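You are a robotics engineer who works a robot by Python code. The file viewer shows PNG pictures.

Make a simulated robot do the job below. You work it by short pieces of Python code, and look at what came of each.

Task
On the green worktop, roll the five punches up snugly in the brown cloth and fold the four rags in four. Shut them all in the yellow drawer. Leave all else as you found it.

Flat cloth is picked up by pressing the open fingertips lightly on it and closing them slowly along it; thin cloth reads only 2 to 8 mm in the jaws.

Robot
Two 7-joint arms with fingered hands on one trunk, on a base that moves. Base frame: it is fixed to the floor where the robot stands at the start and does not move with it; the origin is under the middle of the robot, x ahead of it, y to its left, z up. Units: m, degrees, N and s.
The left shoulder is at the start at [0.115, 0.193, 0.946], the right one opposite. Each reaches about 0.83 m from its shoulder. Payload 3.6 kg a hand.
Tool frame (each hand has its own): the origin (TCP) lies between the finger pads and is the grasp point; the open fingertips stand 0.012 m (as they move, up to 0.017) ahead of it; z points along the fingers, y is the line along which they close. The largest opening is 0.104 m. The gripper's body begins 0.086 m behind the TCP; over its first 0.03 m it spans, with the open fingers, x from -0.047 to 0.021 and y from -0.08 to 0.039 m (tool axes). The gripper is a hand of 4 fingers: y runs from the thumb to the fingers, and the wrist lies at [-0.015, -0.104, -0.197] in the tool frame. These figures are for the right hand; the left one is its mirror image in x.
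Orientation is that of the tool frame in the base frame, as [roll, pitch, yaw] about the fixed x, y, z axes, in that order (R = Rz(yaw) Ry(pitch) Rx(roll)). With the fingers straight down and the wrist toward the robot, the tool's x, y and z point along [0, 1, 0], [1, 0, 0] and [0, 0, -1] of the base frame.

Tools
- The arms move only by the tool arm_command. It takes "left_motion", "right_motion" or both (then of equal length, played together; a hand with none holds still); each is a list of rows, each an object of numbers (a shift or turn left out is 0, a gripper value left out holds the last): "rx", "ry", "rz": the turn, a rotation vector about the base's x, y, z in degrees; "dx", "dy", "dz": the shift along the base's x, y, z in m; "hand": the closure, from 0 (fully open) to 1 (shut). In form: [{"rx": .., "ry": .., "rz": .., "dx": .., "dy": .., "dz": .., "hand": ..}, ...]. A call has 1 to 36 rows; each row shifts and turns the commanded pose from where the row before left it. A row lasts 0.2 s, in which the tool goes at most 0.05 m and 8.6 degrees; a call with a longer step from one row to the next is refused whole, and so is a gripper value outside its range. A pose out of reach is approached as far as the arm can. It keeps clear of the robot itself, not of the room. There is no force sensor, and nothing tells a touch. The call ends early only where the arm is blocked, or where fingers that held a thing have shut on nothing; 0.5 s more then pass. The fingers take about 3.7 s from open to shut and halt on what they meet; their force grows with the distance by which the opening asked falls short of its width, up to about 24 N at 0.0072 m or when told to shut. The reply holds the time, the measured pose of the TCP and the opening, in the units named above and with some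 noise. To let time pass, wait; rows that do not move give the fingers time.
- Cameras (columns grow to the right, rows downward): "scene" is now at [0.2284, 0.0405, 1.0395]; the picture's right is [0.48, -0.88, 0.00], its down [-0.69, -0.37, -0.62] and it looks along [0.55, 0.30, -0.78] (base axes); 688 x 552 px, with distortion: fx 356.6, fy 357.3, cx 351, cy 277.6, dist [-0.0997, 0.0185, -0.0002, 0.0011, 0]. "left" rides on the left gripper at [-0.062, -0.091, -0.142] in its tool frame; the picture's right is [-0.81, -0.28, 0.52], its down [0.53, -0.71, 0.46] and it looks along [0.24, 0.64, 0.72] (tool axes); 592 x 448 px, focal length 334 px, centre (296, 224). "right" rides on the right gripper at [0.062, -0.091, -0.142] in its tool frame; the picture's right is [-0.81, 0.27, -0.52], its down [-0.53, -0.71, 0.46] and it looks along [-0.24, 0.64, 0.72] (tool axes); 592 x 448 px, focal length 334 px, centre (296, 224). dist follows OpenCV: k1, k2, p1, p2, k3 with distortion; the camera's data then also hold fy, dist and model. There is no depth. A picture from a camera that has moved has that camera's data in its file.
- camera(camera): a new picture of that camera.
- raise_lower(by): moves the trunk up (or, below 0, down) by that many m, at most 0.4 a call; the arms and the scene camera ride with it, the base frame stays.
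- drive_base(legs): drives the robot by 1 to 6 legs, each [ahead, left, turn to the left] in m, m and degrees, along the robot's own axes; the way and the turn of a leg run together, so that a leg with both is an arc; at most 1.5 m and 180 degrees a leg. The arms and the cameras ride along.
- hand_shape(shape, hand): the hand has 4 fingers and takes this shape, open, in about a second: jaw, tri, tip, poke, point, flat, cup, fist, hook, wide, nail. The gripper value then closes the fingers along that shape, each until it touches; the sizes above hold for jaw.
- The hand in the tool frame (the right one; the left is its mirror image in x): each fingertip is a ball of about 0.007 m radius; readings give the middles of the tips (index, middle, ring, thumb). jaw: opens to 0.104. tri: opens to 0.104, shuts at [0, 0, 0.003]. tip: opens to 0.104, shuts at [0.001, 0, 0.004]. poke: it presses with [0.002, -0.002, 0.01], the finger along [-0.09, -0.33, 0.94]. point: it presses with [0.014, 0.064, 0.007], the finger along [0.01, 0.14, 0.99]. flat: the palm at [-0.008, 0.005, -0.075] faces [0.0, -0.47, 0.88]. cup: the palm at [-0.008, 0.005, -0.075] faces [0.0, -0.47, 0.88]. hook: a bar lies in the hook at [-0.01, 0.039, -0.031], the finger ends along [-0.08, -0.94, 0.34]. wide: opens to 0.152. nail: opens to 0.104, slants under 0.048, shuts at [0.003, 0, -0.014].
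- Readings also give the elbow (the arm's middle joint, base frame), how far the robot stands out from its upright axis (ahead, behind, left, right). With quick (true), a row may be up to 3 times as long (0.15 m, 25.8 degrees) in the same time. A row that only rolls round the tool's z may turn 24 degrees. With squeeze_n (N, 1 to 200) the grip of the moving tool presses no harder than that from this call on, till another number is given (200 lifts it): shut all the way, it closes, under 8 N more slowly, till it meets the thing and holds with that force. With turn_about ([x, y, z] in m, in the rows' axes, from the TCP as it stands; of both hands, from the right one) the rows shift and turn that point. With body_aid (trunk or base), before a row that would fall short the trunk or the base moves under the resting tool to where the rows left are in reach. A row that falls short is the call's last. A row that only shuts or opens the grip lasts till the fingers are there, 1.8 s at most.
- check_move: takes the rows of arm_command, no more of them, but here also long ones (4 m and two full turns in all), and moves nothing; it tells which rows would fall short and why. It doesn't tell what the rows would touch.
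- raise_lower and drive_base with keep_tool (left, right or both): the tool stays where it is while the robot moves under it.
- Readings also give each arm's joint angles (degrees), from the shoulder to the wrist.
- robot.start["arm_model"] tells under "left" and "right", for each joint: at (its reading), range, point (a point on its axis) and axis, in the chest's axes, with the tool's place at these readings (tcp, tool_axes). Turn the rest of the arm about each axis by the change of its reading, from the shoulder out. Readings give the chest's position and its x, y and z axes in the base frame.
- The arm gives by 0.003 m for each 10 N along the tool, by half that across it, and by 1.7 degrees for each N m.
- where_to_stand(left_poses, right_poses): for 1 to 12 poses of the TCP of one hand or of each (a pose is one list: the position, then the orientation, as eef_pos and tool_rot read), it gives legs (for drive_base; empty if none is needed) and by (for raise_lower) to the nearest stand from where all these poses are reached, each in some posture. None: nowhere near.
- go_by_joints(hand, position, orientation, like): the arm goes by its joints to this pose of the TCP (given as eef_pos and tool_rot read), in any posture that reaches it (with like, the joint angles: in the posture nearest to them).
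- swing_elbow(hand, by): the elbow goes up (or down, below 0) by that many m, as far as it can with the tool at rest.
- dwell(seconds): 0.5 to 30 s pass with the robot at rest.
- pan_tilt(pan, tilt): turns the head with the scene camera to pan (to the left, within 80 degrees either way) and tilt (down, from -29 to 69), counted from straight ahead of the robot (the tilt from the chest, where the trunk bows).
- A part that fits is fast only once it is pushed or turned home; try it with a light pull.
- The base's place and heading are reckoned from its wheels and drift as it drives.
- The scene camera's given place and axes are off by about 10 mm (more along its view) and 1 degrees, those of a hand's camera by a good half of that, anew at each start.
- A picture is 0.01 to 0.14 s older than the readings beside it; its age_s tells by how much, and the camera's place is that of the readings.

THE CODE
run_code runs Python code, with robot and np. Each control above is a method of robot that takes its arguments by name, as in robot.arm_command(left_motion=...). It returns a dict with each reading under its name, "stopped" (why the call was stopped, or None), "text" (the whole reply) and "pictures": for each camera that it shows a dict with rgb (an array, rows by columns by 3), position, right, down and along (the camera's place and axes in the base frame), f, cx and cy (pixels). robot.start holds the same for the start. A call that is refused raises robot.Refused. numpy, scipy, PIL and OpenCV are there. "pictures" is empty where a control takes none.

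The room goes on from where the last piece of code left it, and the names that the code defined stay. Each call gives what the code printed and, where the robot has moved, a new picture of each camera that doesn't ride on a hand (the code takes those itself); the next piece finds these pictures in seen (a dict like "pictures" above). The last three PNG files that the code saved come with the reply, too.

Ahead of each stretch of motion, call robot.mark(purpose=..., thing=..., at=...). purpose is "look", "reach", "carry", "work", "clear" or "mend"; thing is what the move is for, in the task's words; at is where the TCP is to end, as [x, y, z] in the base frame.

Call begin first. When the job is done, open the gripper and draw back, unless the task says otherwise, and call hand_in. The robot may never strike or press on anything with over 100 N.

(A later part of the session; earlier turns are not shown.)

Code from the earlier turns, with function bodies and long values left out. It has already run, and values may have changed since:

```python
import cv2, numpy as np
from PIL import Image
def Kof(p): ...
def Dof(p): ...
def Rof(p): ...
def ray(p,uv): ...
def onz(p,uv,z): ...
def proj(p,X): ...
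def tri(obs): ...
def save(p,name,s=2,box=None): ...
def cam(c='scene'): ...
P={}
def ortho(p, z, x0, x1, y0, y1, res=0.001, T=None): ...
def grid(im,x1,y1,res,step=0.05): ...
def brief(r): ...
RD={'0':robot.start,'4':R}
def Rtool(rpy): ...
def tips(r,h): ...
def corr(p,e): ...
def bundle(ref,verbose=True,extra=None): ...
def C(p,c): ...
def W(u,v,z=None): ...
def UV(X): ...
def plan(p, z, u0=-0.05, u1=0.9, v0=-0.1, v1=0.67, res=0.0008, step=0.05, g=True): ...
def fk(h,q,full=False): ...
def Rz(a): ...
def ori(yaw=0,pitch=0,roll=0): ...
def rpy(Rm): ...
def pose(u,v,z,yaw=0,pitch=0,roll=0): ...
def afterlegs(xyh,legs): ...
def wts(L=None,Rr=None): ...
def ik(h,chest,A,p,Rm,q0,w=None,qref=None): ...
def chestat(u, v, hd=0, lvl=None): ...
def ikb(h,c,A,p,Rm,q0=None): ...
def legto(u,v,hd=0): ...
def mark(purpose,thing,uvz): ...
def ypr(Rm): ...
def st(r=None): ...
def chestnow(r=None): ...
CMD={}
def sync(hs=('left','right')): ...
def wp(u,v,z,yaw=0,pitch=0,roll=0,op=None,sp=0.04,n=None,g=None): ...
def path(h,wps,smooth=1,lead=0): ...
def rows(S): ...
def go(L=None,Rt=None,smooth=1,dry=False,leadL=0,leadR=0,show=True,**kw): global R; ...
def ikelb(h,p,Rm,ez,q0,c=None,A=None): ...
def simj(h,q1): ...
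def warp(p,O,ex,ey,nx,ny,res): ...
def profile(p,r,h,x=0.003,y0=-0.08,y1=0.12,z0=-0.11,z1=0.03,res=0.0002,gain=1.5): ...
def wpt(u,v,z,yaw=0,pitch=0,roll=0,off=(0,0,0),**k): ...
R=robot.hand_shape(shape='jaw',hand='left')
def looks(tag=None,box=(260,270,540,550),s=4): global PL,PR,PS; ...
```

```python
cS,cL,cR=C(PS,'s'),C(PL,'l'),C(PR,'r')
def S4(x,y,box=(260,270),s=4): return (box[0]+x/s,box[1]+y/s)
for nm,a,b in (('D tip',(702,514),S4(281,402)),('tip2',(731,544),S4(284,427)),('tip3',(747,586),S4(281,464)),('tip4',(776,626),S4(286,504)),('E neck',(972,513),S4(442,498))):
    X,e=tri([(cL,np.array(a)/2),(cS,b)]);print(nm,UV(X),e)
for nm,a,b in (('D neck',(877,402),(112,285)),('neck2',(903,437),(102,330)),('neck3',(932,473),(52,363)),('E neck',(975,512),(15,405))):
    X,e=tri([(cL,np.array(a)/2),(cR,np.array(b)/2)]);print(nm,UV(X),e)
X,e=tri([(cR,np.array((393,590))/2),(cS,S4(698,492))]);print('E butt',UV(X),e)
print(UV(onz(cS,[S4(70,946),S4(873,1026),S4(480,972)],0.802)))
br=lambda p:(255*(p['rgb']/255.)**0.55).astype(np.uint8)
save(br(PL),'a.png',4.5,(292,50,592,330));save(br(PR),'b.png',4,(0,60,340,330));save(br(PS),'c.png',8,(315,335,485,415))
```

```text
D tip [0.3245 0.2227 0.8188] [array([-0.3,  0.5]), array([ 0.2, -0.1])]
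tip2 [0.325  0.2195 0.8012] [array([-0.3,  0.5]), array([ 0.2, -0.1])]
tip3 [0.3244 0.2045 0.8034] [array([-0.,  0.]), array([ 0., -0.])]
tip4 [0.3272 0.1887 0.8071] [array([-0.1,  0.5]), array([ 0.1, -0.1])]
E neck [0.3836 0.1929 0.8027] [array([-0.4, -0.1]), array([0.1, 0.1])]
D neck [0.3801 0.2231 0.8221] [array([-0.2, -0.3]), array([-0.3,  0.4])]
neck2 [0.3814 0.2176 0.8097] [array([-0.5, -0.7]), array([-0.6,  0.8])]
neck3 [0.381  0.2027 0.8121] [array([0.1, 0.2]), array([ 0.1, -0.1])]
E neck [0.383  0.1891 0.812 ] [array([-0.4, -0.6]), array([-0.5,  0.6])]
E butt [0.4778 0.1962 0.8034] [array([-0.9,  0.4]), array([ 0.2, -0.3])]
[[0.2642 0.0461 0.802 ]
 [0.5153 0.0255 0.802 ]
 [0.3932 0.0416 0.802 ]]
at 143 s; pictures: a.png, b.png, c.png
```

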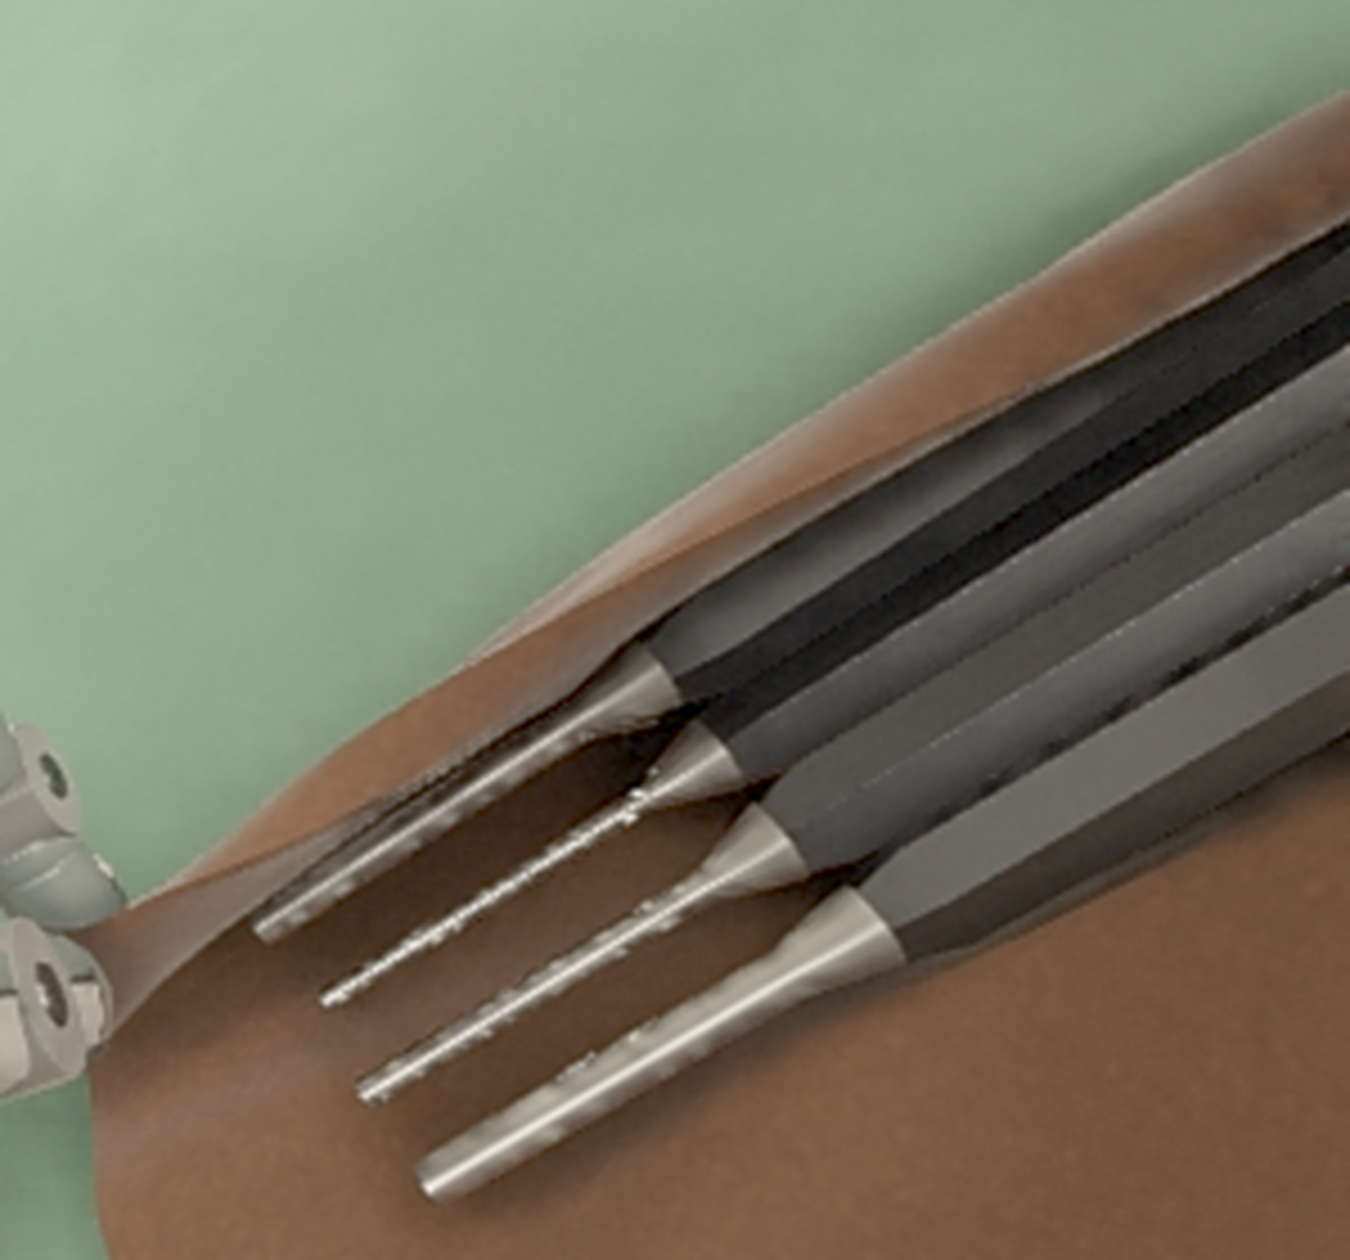

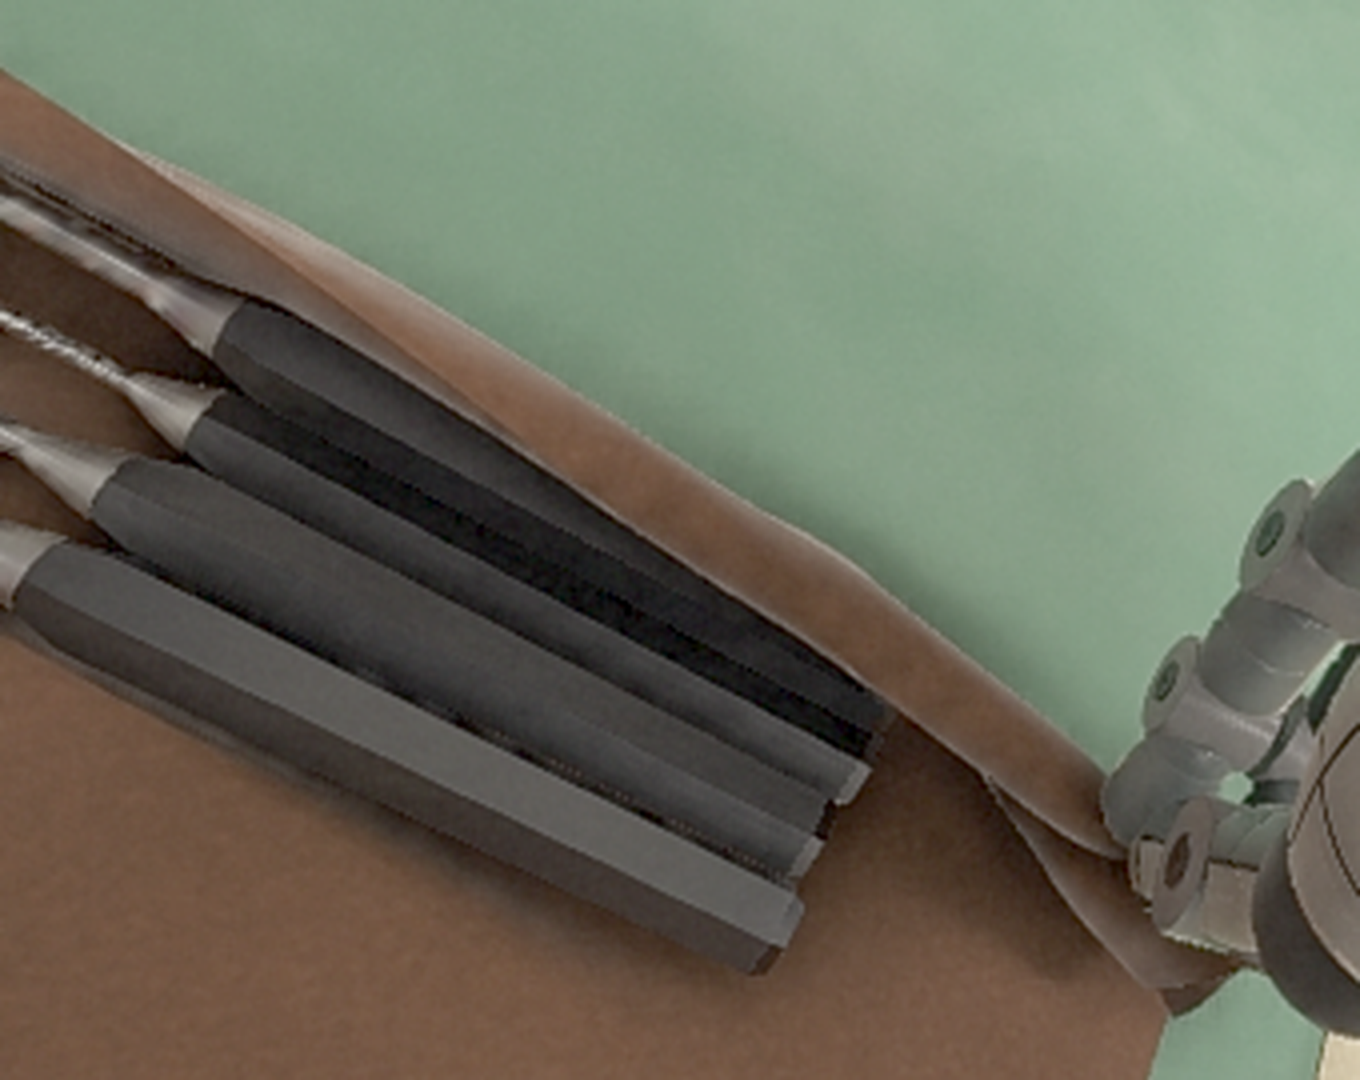

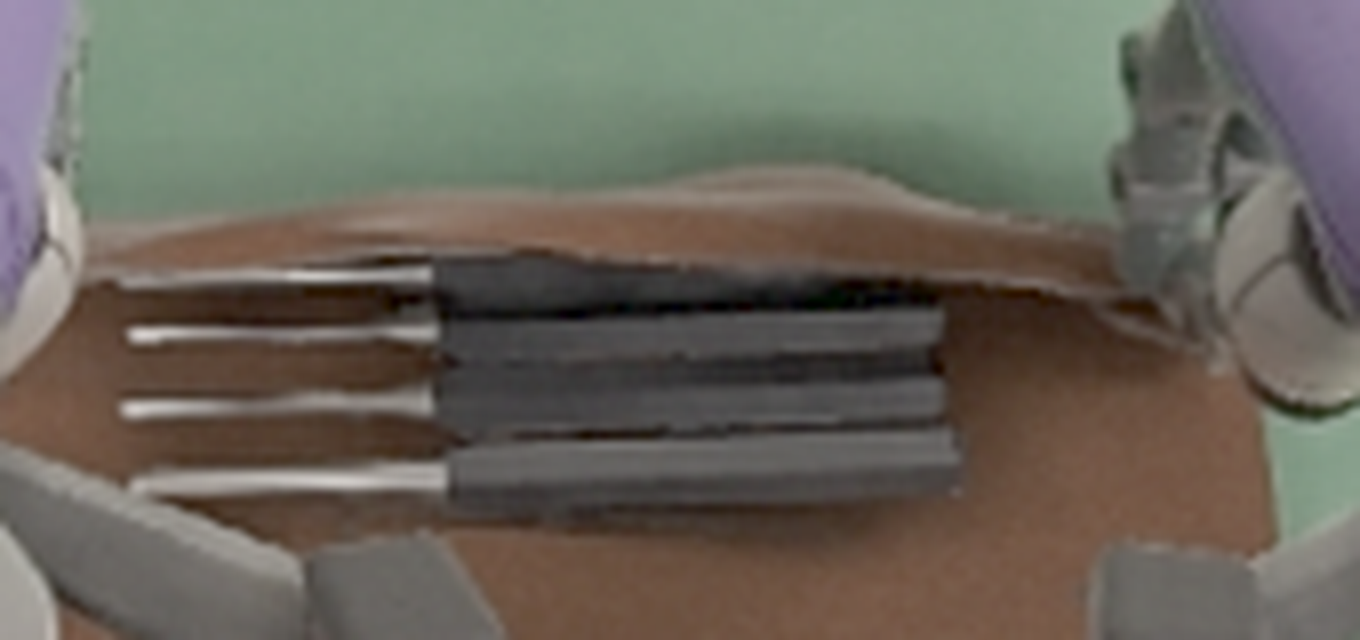

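```python
import shutil, os, importlib.util
print(os.cpu_count())
print([(c,shutil.which(c)) for c in ('gcc','cc','clang','g++')],[(m,importlib.util.find_spec(m) is not None) for m in ('numba','matplotlib')])
```

```text
2
[('gcc', None), ('cc', None), ('clang', None), ('g++', None)] [('numba', False), ('matplotlib', False)]
at 143 s; pictures: none, as the robot has not moved
```

```python
src='''
import numpy as np, cv2, copy
# my own 2D cross-section model. mm, N, s. x = v (away from robot), y = height over the table
class Sim:
    def __init__(s,par,bars,x0=30.,N=100,L=300.):
        s.B=B=len(par);s.N=N;s.l0=L/(N-1);s.par=par
        g=lambda k,d:np.array([p.get(k,d) for p in par],float)
        s.mt,s.mcc,s.mbc,s.mbb,s.mf=g('mt',.5),g('mcc',.7),g('mbc',.6),g('mbb',.2),g('mf',1.2)
        s.w=0.2/300*s.l0;s.EI=(g('c',13)**3*0.2/300)[:,None]
        s.h=1.25;s.r=6.6;s.W=0.82
        s.z=np.tile(x0+np.arange(N)*s.l0+1j*s.h,(B,1));s.v=np.zeros((B,N),complex)
        s.b=np.tile(np.array(bars,complex),(B,1));s.bv=np.zeros((B,5),complex);s.om=np.zeros((B,5));s.an=np.zeros((B,5))
        s.m=1.2e-6;s.M=8.4e-5;s.I=0.5*s.M*s.r**2;s.dt=2e-4
        s.sT=np.zeros((B,N));s.sB=np.zeros((B,N,5));s.sBB=np.zeros((B,5,5));s.sBT=np.zeros((B,5));s.sS=np.zeros((B,N,2));s.sF=np.zeros((B,N,4))
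        s.fa=np.full((B,4),500+500j);s.fb=s.fa+20j;s.fr=7.;s.pin=None;s.tail=False;s.frames=[];s.F=np.zeros((B,4),complex);s.k=0
    def nb(s):
        z=s.z;mid=(z[:,1:]+z[:,:-1])/2;t=np.gradient(z,axis=1)
        d=mid[:,None,:]-z[:,:,None];D=np.abs(d);i=np.arange(s.N)[:,None];j=np.arange(s.N-1)[None,:]
        D=D+1e3*(np.abs(j+.5-i)<2.2);side=(d*np.conj(t)[:,:,None]).imag>0
        s.j=np.stack([np.argmin(D+1e3*side,2),np.argmin(D+1e3*~side,2)],2)
        s.ok=np.stack([np.min(D+1e3*side,2),np.min(D+1e3*~side,2)],2)<6
        s.jf=(s.j+(np.arange(s.B)*s.N)[:,None,None])
    def con(s,pen,n,vr,st,mu,k=3.,c=6e-4):
        w=vr*np.conj(n);on=pen>0
        Fn=np.maximum(k*pen-c*w.real,0)*on
        st+=w.imag*s.dt;lim=mu*Fn
        Fs=np.clip(-0.6*k*st,-lim,lim);st[...]=-Fs/(0.6*k)
        Ft=np.clip(Fs-c*0.5*w.imag,-lim,lim)
        return (Fn+1j*Ft)*n,Ft
    def step(s,fa,fb,pin=None):
        if s.k%15==0:s.nb()
        s.k+=1;z,v,dt=s.z,s.v,s.dt;f=np.zeros_like(z)-1j*s.w-v*2e-5*0.4
        d=z[:,1:]-z[:,:-1];l=np.abs(d);t=d/l;dv=(v[:,1:]-v[:,:-1])*np.conj(t)
        th=np.angle(t[:,1:]*np.conj(t[:,:-1]));om=dv.imag/l
        M=np.zeros(z.shape);M[:,1:-1]=s.EI/s.l0*th+1e-4*(om[:,1:]-om[:,:-1])
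        q=(8*(l-s.l0)+6e-4*dv.real-1j*(M[:,1:]-M[:,:-1])/l)*t;f[:,:-1]+=q;f[:,1:]-=q
        F,_=s.con(s.h-z.imag,1j,v,s.sT,s.mt[:,None]);f+=F
        d=z[:,:,None]-s.b[:,None,:];D=np.abs(d);n=d/D
        F,Ft=s.con(s.r+s.h-D,n,v[:,:,None]-s.bv[:,None,:]-1j*n*s.r*s.om[:,None,:],s.sB,s.mbc[:,None,None],k=2.)
        f+=F.sum(2);fb_=-F.sum(1)-1j*s.W;tq=-Ft.sum(1)*s.r
        d=s.b[:,:,None]-s.b[:,None,:];D=np.abs(d)+np.eye(5)*99;n=d/D+np.eye(5)
        F,Ft=s.con(2*s.r-D,n,s.bv[:,:,None]-s.bv[:,None,:]-1j*n*s.r*(s.om[:,:,None]+s.om[:,None,:]),s.sBB,s.mbb[:,None,None],k=20.,c=2e-2)
        fb_+=F.sum(2);tq-=Ft.sum(2)*s.r
        F,Ft=s.con(s.r-s.b.imag,1j,s.bv+s.r*s.om,s.sBT,0.4,k=20.,c=2e-2);fb_+=F;tq-=Ft*s.r
        tq-=np.clip(s.om*0.3,-0.15,0.15)
        zf=z.ravel();vf=v.ravel();a=zf[s.jf];e=zf[s.jf+1]-a;u=np.clip(((z[:,:,None]-a)*np.conj(e)).real/np.abs(e)**2,0,1)
        d=z[:,:,None]-a-u*e;D=np.abs(d)+1e-9;n=d/D
        F,_=s.con((2*s.h-D)*s.ok,n,v[:,:,None]-vf[s.jf]*(1-u)-vf[s.jf+1]*u,s.sS,s.mcc[:,None,None],k=1.5,c=3e-4)
        f+=F.sum(2);T=s.B*s.N;ix=np.r_[s.jf.ravel(),s.jf.ravel()+1];G=np.r_[(F*(1-u)).ravel(),(F*u).ravel()]
        f-=(np.bincount(ix,G.real,T)+1j*np.bincount(ix,G.imag,T)).reshape(z.shape)
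        va=(fa-s.fa)/dt;vb=(fb-s.fb)/dt;va=np.where(np.abs(va)>3e3,0,va);vb=np.where(np.abs(vb)>3e3,0,vb);s.fa,s.fb=fa,fb
        e=(fb-fa)[:,None,:];u=np.clip(((z[:,:,None]-fa[:,None,:])*np.conj(e)).real/np.abs(e)**2,0,1)
        d=z[:,:,None]-fa[:,None,:]-u*e;D=np.abs(d)+1e-9;n=d/D
        F,_=s.con(s.fr+s.h-D,n,v[:,:,None]-va[:,None,:]*(1-u)-vb[:,None,:]*u,s.sF,s.mf[:,None,None],k=1.0)
        f+=F.sum(2);s.F=F.sum(1)
        if pin is not None:
            for i,p in pin: f[:,i]+=0.3*(p-z[:,i])-1e-3*v[:,i]
        s.v=v+f/s.m*dt;s.z=z+s.v*dt
        s.bv=s.bv+(fb_-s.bv*2e-4)/s.M*dt;s.b=s.b+s.bv*dt;s.om=s.om+tq/s.I*dt;s.an+=s.om*dt
    def run(s,T,fa=None,fb=None,pin=None,snap=1):
        n=int(T/s.dt);a0,b0=s.fa.copy(),s.fb.copy()
        a1=a0 if fa is None else np.broadcast_to(fa,a0.shape);b1=b0 if fb is None else np.broadcast_to(fb,a0.shape)
        p0=None if pin is None else [s.z[:,i].copy() for i,_ in pin]
        for k in range(1,n+1):
            u=k/n
            s.step(a0+(a1-a0)*u,b0+(b1-b0)*u,None if pin is None else [(i,q+(p-q)*u) for (i,p),q in zip(pin,p0)])
            if snap and k%(n//snap)==0:s.snap()
    def put(s,fa,fb): s.fa=np.broadcast_to(fa,s.fa.shape).astype(complex);s.fb=np.broadcast_to(fb,s.fa.shape).astype(complex)
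    def snap(s): s.frames.append((s.z.copy(),s.b.copy(),s.fa.copy(),s.fb.copy(),np.abs(s.F).max(1)))
    def turns(s):
        d=s.z-s.b.mean(1)[:,None];return np.angle(d[:,1:]/d[:,:-1]).sum(1)/2/np.pi
    def draw(s,name,w=120,sc=1.9,H=62):
        rows=[]
        for B in range(s.B):
            row=[]
            for z,b,fa,fb,F in s.frames:
                im=np.full((int(H*sc),int(w*sc),3),255,np.uint8);xc=b[B].real.mean()-w*0.55
                P=lambda c:(int((c.real-xc)*sc*16),int((H-3-c.imag)*sc*16))
                cv2.line(im,P(xc+0j),P(xc+w+0j),(0,140,0),1,16,4)
                for a,e in zip(fa[B],fb[B]):
                    if abs(a)<600:cv2.line(im,P(a),P(e),(230,190,170),int(14*sc),16,4)
                for c in b[B]:cv2.circle(im,P(c),int(6.6*sc*16),(90,90,90),-1,16,4)
                for i in range(s.N-1):cv2.line(im,P(z[B,i]),P(z[B,i+1]),(0,int(160*(1-i/s.N)),int(80+175*i/s.N)),2,16,4)
                cv2.putText(im,'%d x%.0f F%.1f'%(B,b[B].real.mean(),F[B]),(2,11),0,0.35,(0,0,0),1);im[:,-1]=0
                row.append(im)
            rows.append(np.hstack(row))
        cv2.imwrite(name,np.vstack(rows))
    def fork(s):
        c=copy.deepcopy(s);c.frames=[];return c
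'''
open('sim2d.py','w').write(src)
import importlib,sys,time
sys.path.insert(0,'.');import sim2d;importlib.reload(sim2d)
PAR=[dict(mt=.4,mcc=.6,mbc=.5,c=12),dict(mt=.4,mcc=1.0,mbc=.8,c=12),dict(mt=.7,mcc=.5,mbc=.7,c=12,mf=1.5),dict(mt=.5,mcc=.8,mbc=.4,c=18),dict(mt=.6,mcc=.6,mbc=.6,c=18),dict(mt=.3,mcc=.4,mbc=.4,c=9)]
t=time.time()
S0=sim2d.Sim(PAR,[x+9j for x in (215,231,244.7,258.5,272)])
S0.run(0.2,snap=0);S0.run(0.6,pin=[(89,275+26j)]);S0.run(1.5,pin=[(89,222+30j)],snap=2);S0.run(1.2,pin=[(89,175+25j)],snap=2)
S0.draw('a.png');print(time.time()-t,np.round(S0.frames[2][1].real),S0.frames[2][0][:,0].real)
```

```text
20.623141527175903 [[195. 208. 221. 234. 248.]
 [195. 208. 221. 234. 248.]
 [195. 208. 221. 234. 248.]
 [195. 208. 221. 234. 248.]
 [195. 208. 221. 234. 248.]
 [195. 208. 221. 234. 248.]] [30.     29.9964 30.     30.     30.     29.978 ]
at 143 s; pictures: a.png
```

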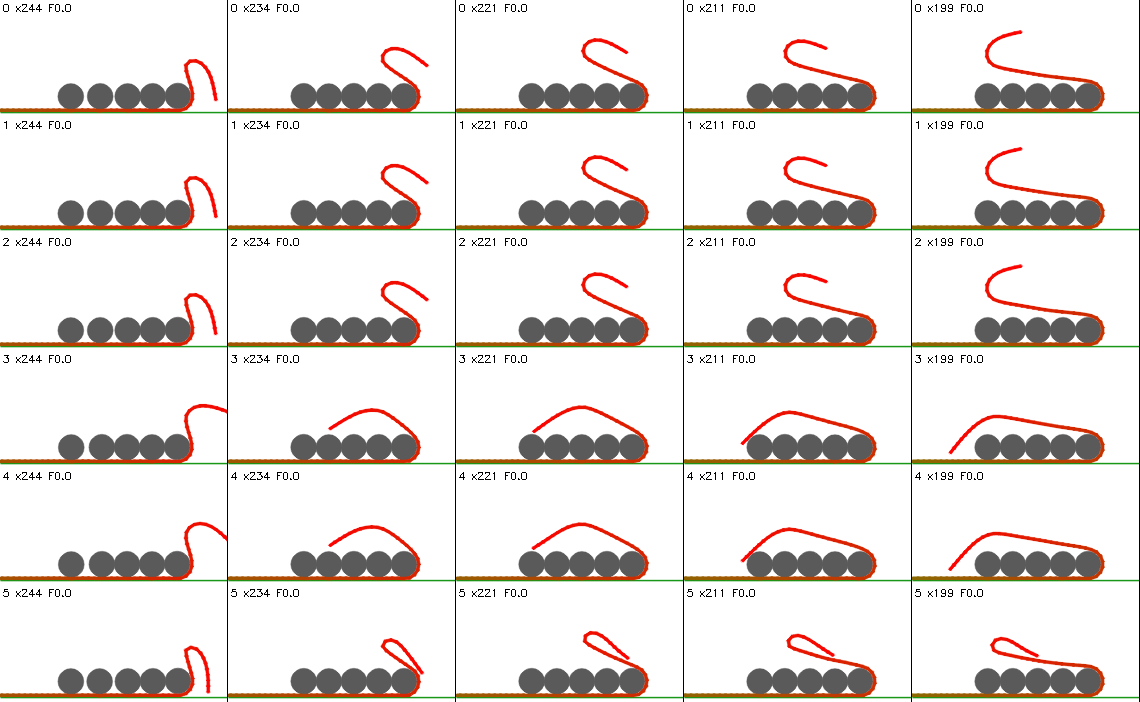

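```python
src=src.replace("tq-=np.clip(s.om*0.3,-0.15,0.15)","tq-=np.clip(s.om*3,-s.rr,s.rr)").replace("s.w=0.2/300*s.l0;","s.rr=g('rr',.15)[:,None];s.w=0.2/300*s.l0;")
open('sim2d.py','w').write(src);importlib.reload(sim2d)
PAR=[dict(mt=mt,mcc=.8,mbc=mbc,c=11,mbb=mbb,rr=rr) for mt,mbc,mbb,rr in [(.4,.6,.2,.5),(.4,.6,.4,.15),(.4,.6,.4,.5),(.4,.9,.25,1.0),(.25,.6,.3,.5),(.25,.9,.5,.3),(.6,.9,.6,.15),(.15,.6,.3,.3)]]
S0=sim2d.Sim(PAR,[x+9j for x in (215,231,244.7,258.5,272)])
S0.run(0.2,snap=0);S0.run(0.6,pin=[(89,280+30j)]);S0.run(1.8,pin=[(89,222+32j)],snap=2);S0.run(1.2,pin=[(89,180+28j)],snap=2)
S0.draw('a.png');print(np.round(S0.frames[2][1].real),S0.frames[2][0][:,0].real)
```

```text
Traceback (most recent call last):
  File "code43", line 3, in <module>
    open('sim2d.py','w').write(src);importlib.reload(sim2d)
                                    ~~~~~~~~~~~~~~~~^^^^^^^
ImportError: module sim2d not in sys.modules
at 143 s; pictures: none, as the robot has not moved
```

```python
NS={};exec(src,NS);Sim=NS['Sim']
PAR=[dict(mt=mt,mcc=.8,mbc=mbc,c=11,mbb=mbb,rr=rr) for mt,mbc,mbb,rr in [(.4,.6,.2,.5),(.4,.6,.4,.15),(.4,.6,.4,.5),(.4,.9,.25,1.0),(.25,.6,.3,.5),(.25,.9,.5,.3),(.6,.9,.6,.15),(.15,.6,.3,.3)]]
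S0=Sim(PAR,[x+9j for x in (215,231,244.7,258.5,272)])
S0.run(0.2,snap=0);S0.run(0.6,pin=[(89,280+30j)]);S0.run(1.8,pin=[(89,222+32j)],snap=2);S0.run(1.2,pin=[(89,180+28j)],snap=2)
S0.draw('a.png');print(np.round(S0.frames[2][1].real),S0.frames[2][0][:,0].real)
```

```text
[[195. 209. 222. 235. 248.]
 [195. 208. 221. 234. 247.]
 [206. 219. 232. 245. 238.]
 [208. 221. 234. 247. 240.]
 [205. 218. 231. 245. 241.]
 [205. 218. 231. 244. 240.]
 [203. 216. 229. 243. 243.]
 [201. 214. 227. 241. 244.]] [29.847  29.8785 29.9596 29.9065 29.801  29.4954 29.9817 28.5432]
at 143 s; pictures: a.png
```

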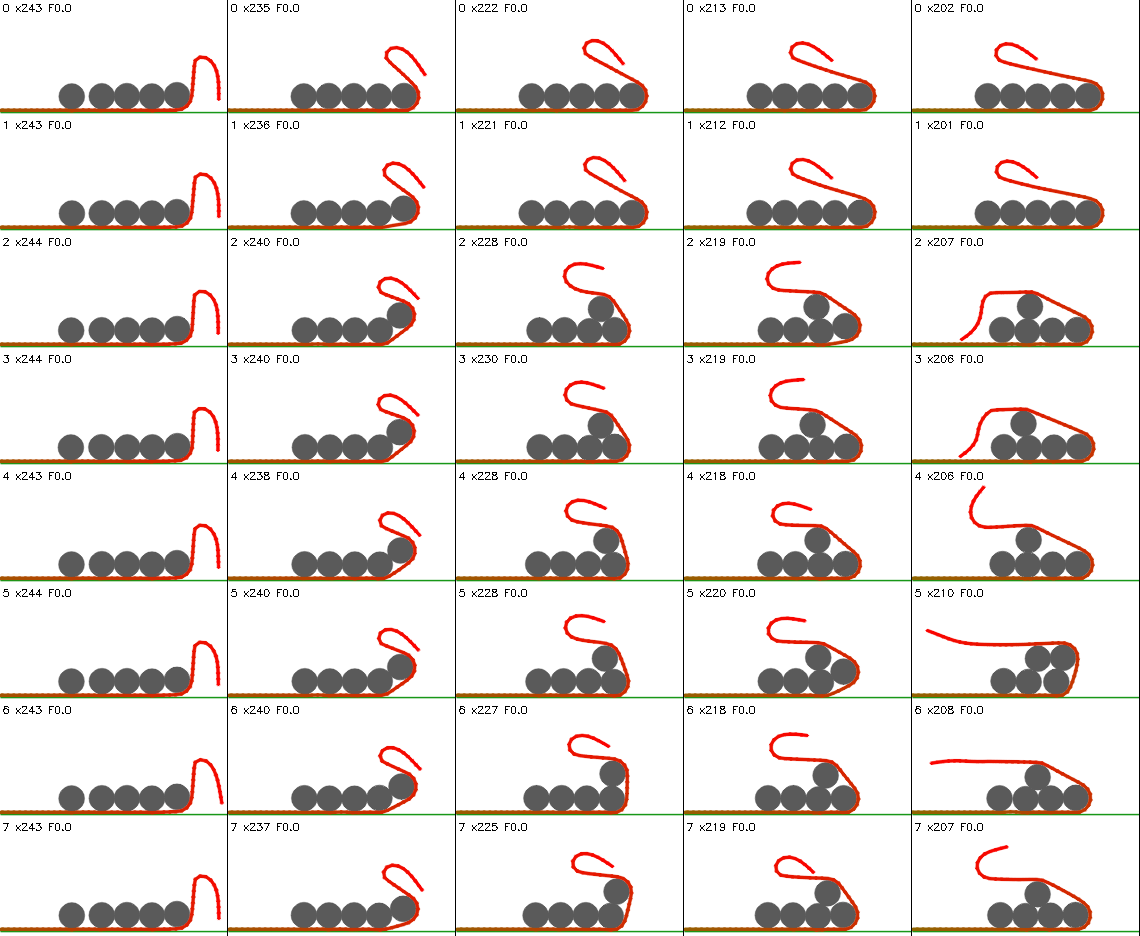

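```python
PAR=[dict(mt=mt,mcc=mcc,mbc=mbc,c=c,mbb=mbb,rr=rr,mf=mf) for mt,mcc,mbc,c,mbb,rr,mf in [(.4,.8,.6,11,.4,.5,1.3),(.3,.5,.5,9,.3,.5,1.2),(.3,1.1,.9,12,.3,.4,1.5),(.5,.6,.9,15,.4,.3,1.2),(.25,.8,.6,13,.3,.3,1.2),(.5,1.0,.5,9,.35,.5,1.5),(.4,.4,.6,12,.2,.3,1.0)]]
S0=Sim(PAR,[x+9j for x in (215,231,244.7,258.5,272)])
S0.run(0.2,snap=0);S0.run(0.6,pin=[(89,280+30j)],snap=0);S0.run(1.6,pin=[(89,222+32j)],snap=0);S0.run(1.0,pin=[(89,185+28j)],snap=0)
B0=S0.fork()
S0.run(0.7,pin=[(89,S0.b.real.min(1)-20+10j)]);S0.run(0.8)
S0.draw('a.png')
def fing(S,tip=None,th=None,pf=30,pt=20):
    """tips (complex per world); pf/pt: lean of finger / thumb (deg, + = top away from the robot / toward it)"""
    fa=np.full((S.B,4),500+500j);fb=fa+20j
    if tip is not None: fa[:,0]=tip;fb[:,0]=tip+25j*np.exp(-1j*np.radians(pf))
    if th is not None: fa[:,1]=th;fb[:,1]=th+25j*np.exp(1j*np.radians(pt))
    return fa,fb
t=time.time()
# stroke from behind, up and over
S=S0.fork();xr=S.b.real.max(1)
S.put(*fing(S,xr+22+7.5j,pf=-10));S.run(0.7,*fing(S,xr+2+9j,pf=-10));S.run(0.6,*fing(S,xr-12+22j,pf=-10));S.run(0.6,*fing(S,xr-32+31j,pf=-10));S.run(0.6,*fing(S,xr-55+33j,pf=-10));S.run(0.6,*fing(S,xr-80+31j,pf=-10));S.run(0.6,*fing(S,xr-80+60j,pf=-10))
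S.draw('b.png');print(S.turns(),time.time()-t)
```

```text
[1.3333 1.0062 1.0668 1.0015 1.004  1.0757 1.0044] 20.53392744064331
at 143 s; pictures: a.png, b.png
```

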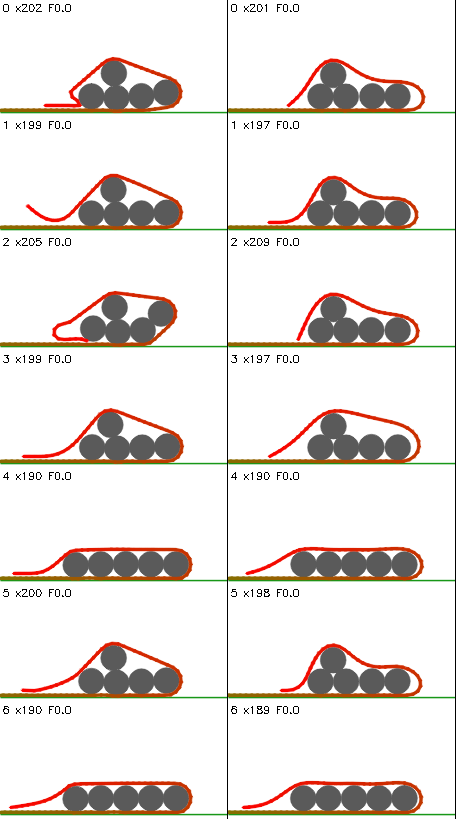

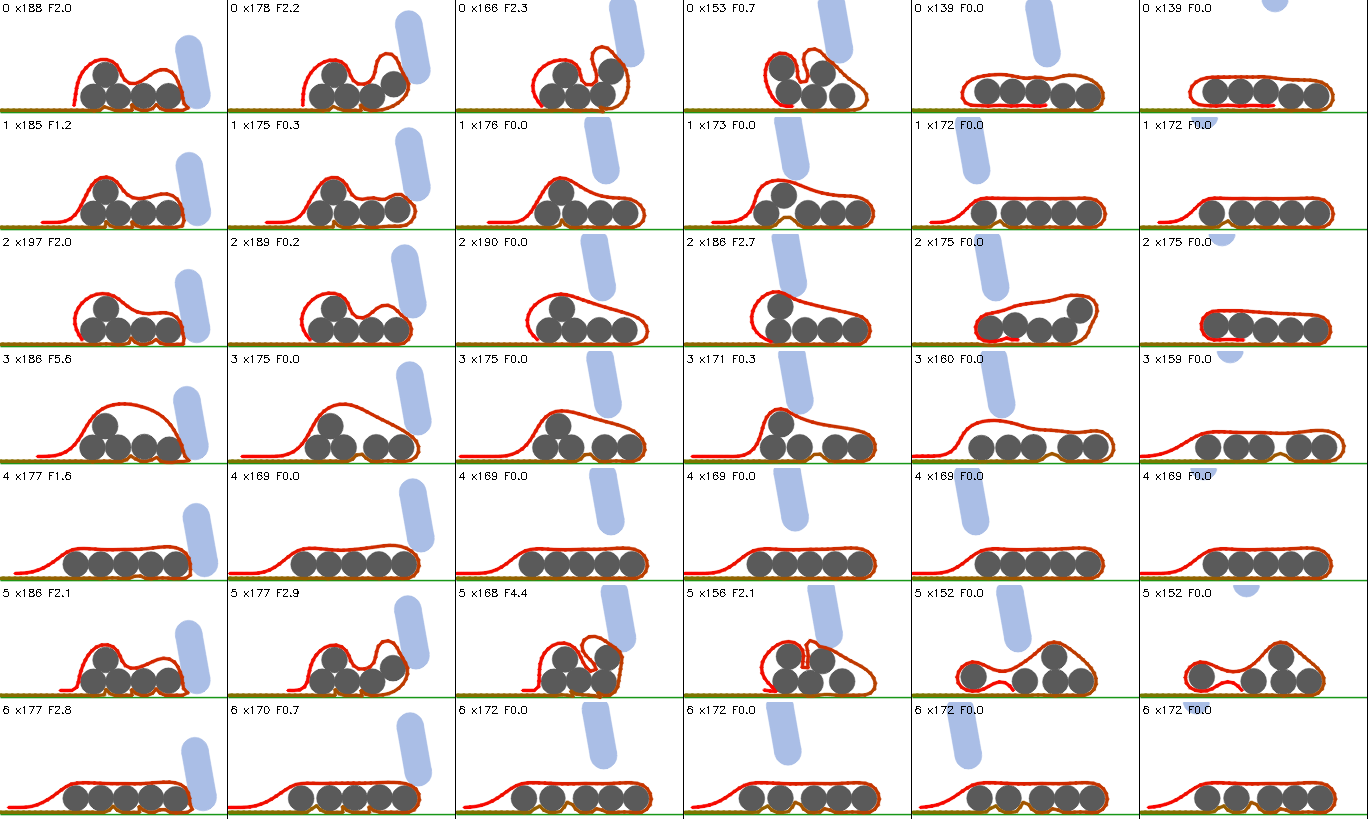

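```python
def ext(S): return np.round(S.b.real.max(1)-S.b.real.min(1)+13.2)
t=time.time()
A0=B0.fork();A0.run(0.7,pin=[(89,A0.b.real.min(1)-2+20j)],snap=0);A0.run(0.6);print('laid',ext(A0))
S=A0.fork();xr=S.b.real.max(1);xf=S.b.real.min(1)
S.put(*fing(S,xr+24+7.8j,xf-26+10.5j,pf=20,pt=10))
xc=(xr+xf)/2+4
S.run(1.0,*fing(S,xc+22.5+7.8j,xc-22.5+10.5j,pf=30,pt=20));print('pinched',ext(S),np.round(np.abs(S.F).max(1),1))
S.run(0.8,*fing(S,xc+45+12j,xc-45+14j,pf=20,pt=10));S.put(*fing(S));S.run(0.5);print('released',ext(S))
S.frames=A0.frames+S.frames
def tailover(S,extra=0):
    xf=S.b.real.min(1);Lt=np.array([(np.argmin(np.abs(S.z[B,:60].real-xf[B])+S.z[B,:60].imag)-9)*S.l0 for B in range(S.B)])
    for a in (150,120,90):S.run(0.35,pin=[(9,xf-7+8j+(Lt-13+extra)*np.exp(1j*np.radians(a)))],snap=int(a==90))
    S.run(0.5,pin=[(9,xf+5+25j+(Lt-36+extra)*np.exp(1j*np.radians(45)))],snap=0);S.run(0.6,pin=[(9,xf+Lt-52+extra+8j)],snap=0);S.run(0.3)
def carry(S,half=26):
    xr=S.b.real.max(1);xf=S.b.real.min(1);xc=(xr+xf)/2
    S.put(*fing(S,xr+26+11j,xf-26+8j,pf=20,pt=10));S.run(0.8,*fing(S,xc+half+10.5j,xc-half+8j,pf=30,pt=20));print('F',np.round(np.abs(S.F).max(1),1))
    fa,fb=S.fa.copy(),S.fb.copy();S.run(0.7,fa+20+45j,fb+20+45j);S.run(1.0,fa+120+12j,fb+120+12j,snap=0);S.run(0.4,fa+135,fb+135,snap=0)
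    S.run(0.6,*fing(S,xc+135+50+14j,xc+135-50+14j,pf=20,pt=10),snap=0);S.put(*fing(S));S.run(0.5)
tailover(S);print('tail over',ext(S));carry(S);print('end',ext(S),np.round(S.turns(),2),time.time()-t)
S.draw('a.png',w=110,sc=1.4,H=85)
```

```text
laid [53. 53. 53. 53. 66. 53. 66.]
pinched [38. 39. 36. 46. 69. 31. 39.] [9.3 8.2 1.8 7.6 1.1 5.8 3.3]
released [52. 53. 55. 53. 78. 40. 82.]
tail over [52. 54. 54. 53. 83. 40. 83.]
F [18.7  4.9  3.1 29.8  1.5 10.3  7.9]
end [68. 69. 76. 57. 78. 41. 84.] [0.49 1.47 1.47 1.49 1.32 1.56 1.28] 48.1003315448761
at 143 s; pictures: a.png
```

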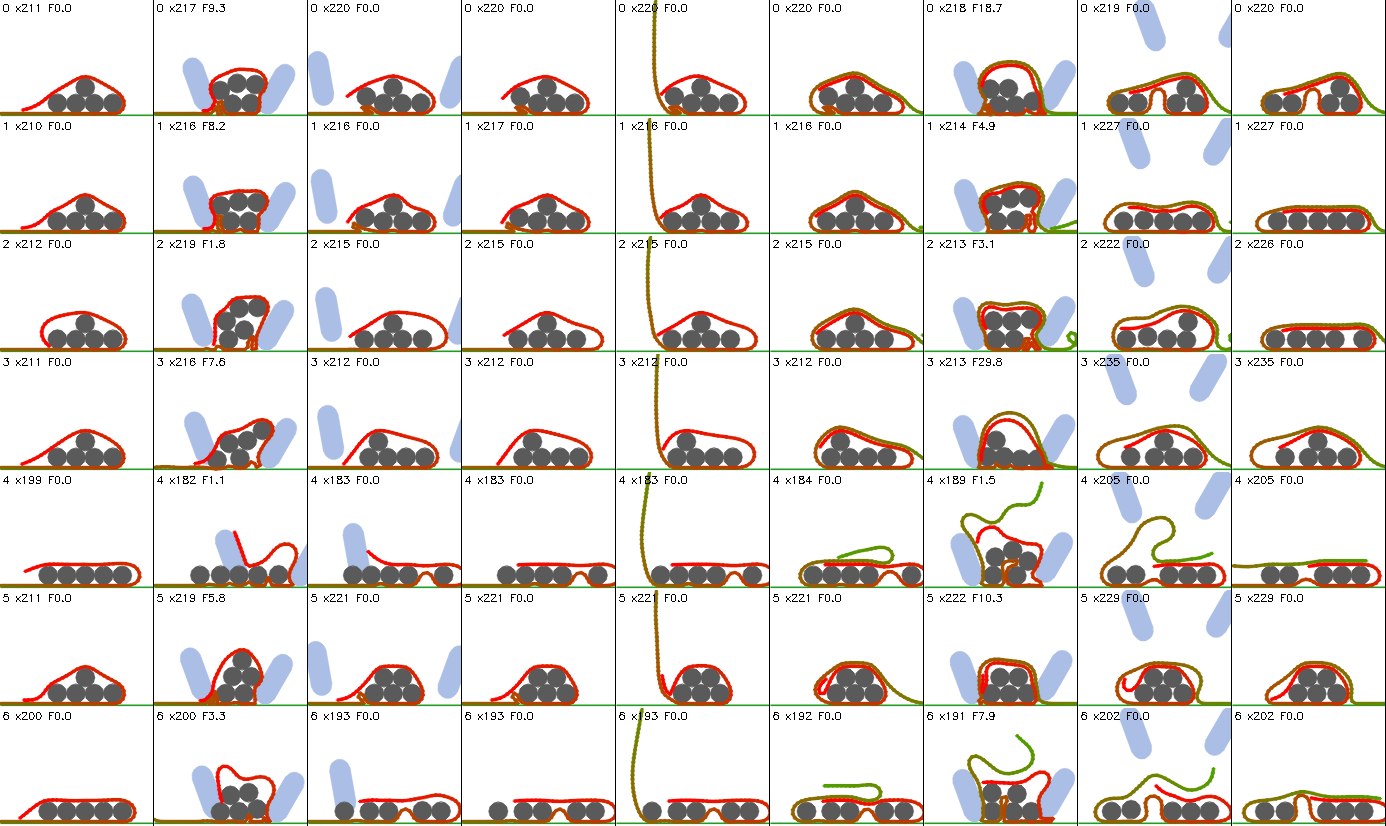

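```python
def idx_rear(S,off=0):
    # node at the rear of the loop
    return np.array([np.argmax(S.z[B].real)+off for B in range(S.B)])
def pull(S,ix,pts,T,snap=1):
    # per-world node pinned along pts
    ar=np.arange(S.B);p0=S.z[ar,ix].copy()
    for p,Tk in zip(pts,T):
        n=int(Tk/S.dt)
        for k in range(1,n+1):
            S.step(S.fa,S.fb);q=p0+(p-p0)*k/n
            S.v[ar,ix]+=(0.3*(q-S.z[ar,ix])-1e-3*S.v[ar,ix])/S.m*S.dt
        p0=p+0*p0
        if snap:S.snap()
t=time.time()
for nm,base,hh in (('a.png',S0,30),('b.png',A0,30)):
    S=base.fork();S.snap();ix=idx_rear(S,3);x0=S.z[np.arange(S.B),ix].real
    pull(S,ix,[x0-15+hh*1j,x0-40+(hh+2)*1j,x0-65+hh*1j,x0-90+(hh-4)*1j,x0-115+(hh-10)*1j],[.5,.6,.6,.6,.6]);S.run(0.6)
    print(ext(S),np.round(S.turns(),2),time.time()-t);S.draw(nm,w=120,sc=1.4,H=50)
```

```text
[70. 70. 67. 59. 55. 50. 66.] [1.36 1.03 1.36 1.01 1.01 1.32 1.  ] 18.195037364959717
[62. 41. 44. 43. 69. 53. 66.] [1.02 1.01 1.43 1.   1.   1.38 1.  ] 35.350767850875854
at 143 s; pictures: a.png, b.png
```

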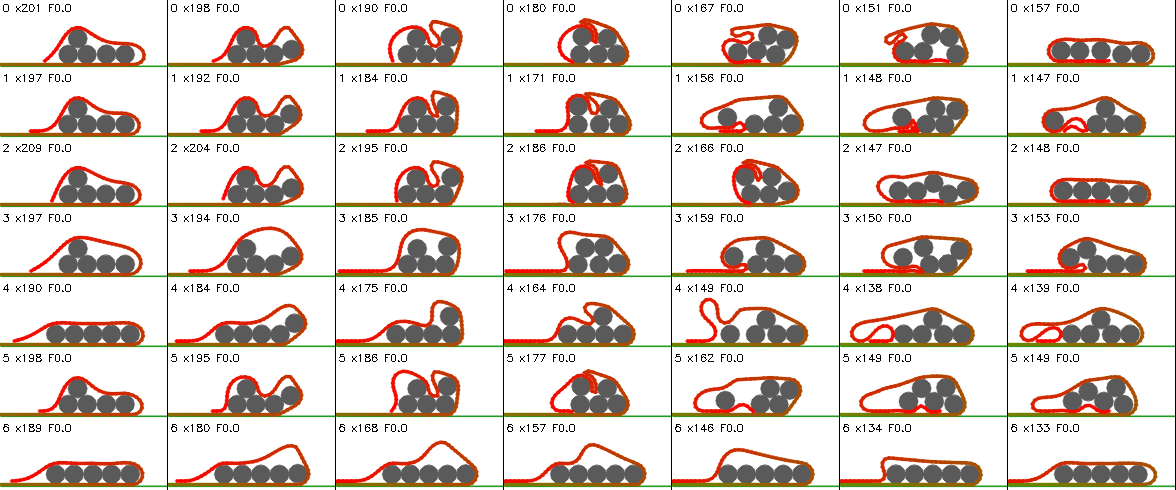

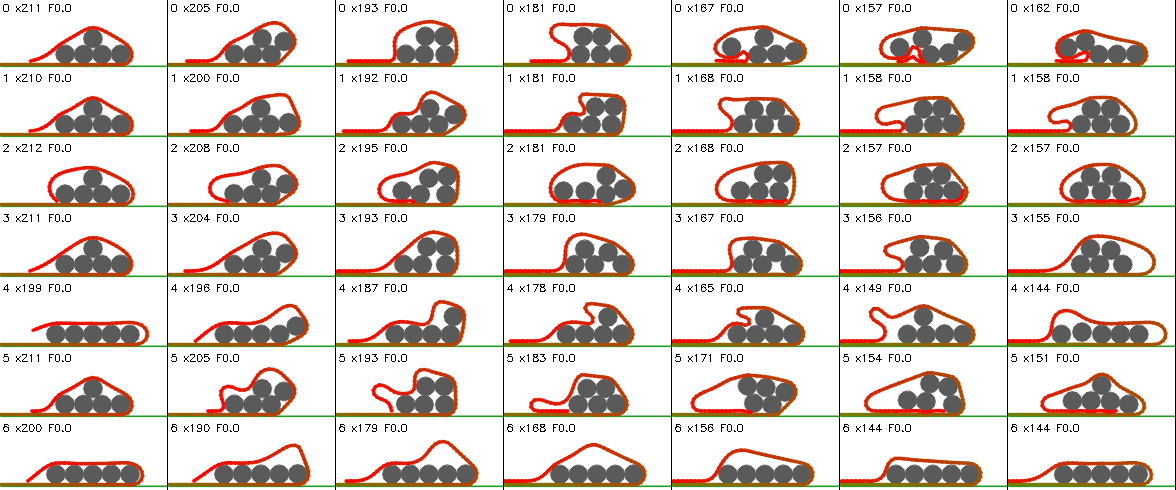

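```python
mark('work','the brown cloth, over the punches',(0.516,0.203,0.86))
go(L=[wp(0.302,0.203,0.858,0,-12,n=7)],Rt=[wp(0.516,0.203,0.858,0,-12,n=7)])
def zooms():
    global cS,cL,cR
    cS,cL,cR=C(PS,'s'),C(PL,'l'),C(PR,'r')
looks('29');zooms()
```

```text
left uvz [0.3014 0.2037 0.8582] ypr [  0.  -12.1  -0.1] open 0.0041 jaw q [  29.   17.  -44.  130.    0. -106.   46.] elb [ 0.08 -0.01  0.94]
right uvz [0.5161 0.2025 0.8583] ypr [  0.  -12.   -0.1] open 0.0043 jaw q [ 17.  34. -21. 136.  16. -95.  38.] elb [ 0.7  -0.07  0.98]
t 144.4 base [ 0.3424 -0.1308] -0.1 chest [ 0.3443 -0.0983  1.2484]
 err left [-0.6  0.7  0.2] tips z [0.8451 0.8482 0.8502 0.8519]
 err right [ 0.1 -0.5  0.3] tips z [0.8459 0.8469 0.851  0.8519]
at 146 s; pictures: scene, a.png, b.png, c.png
```

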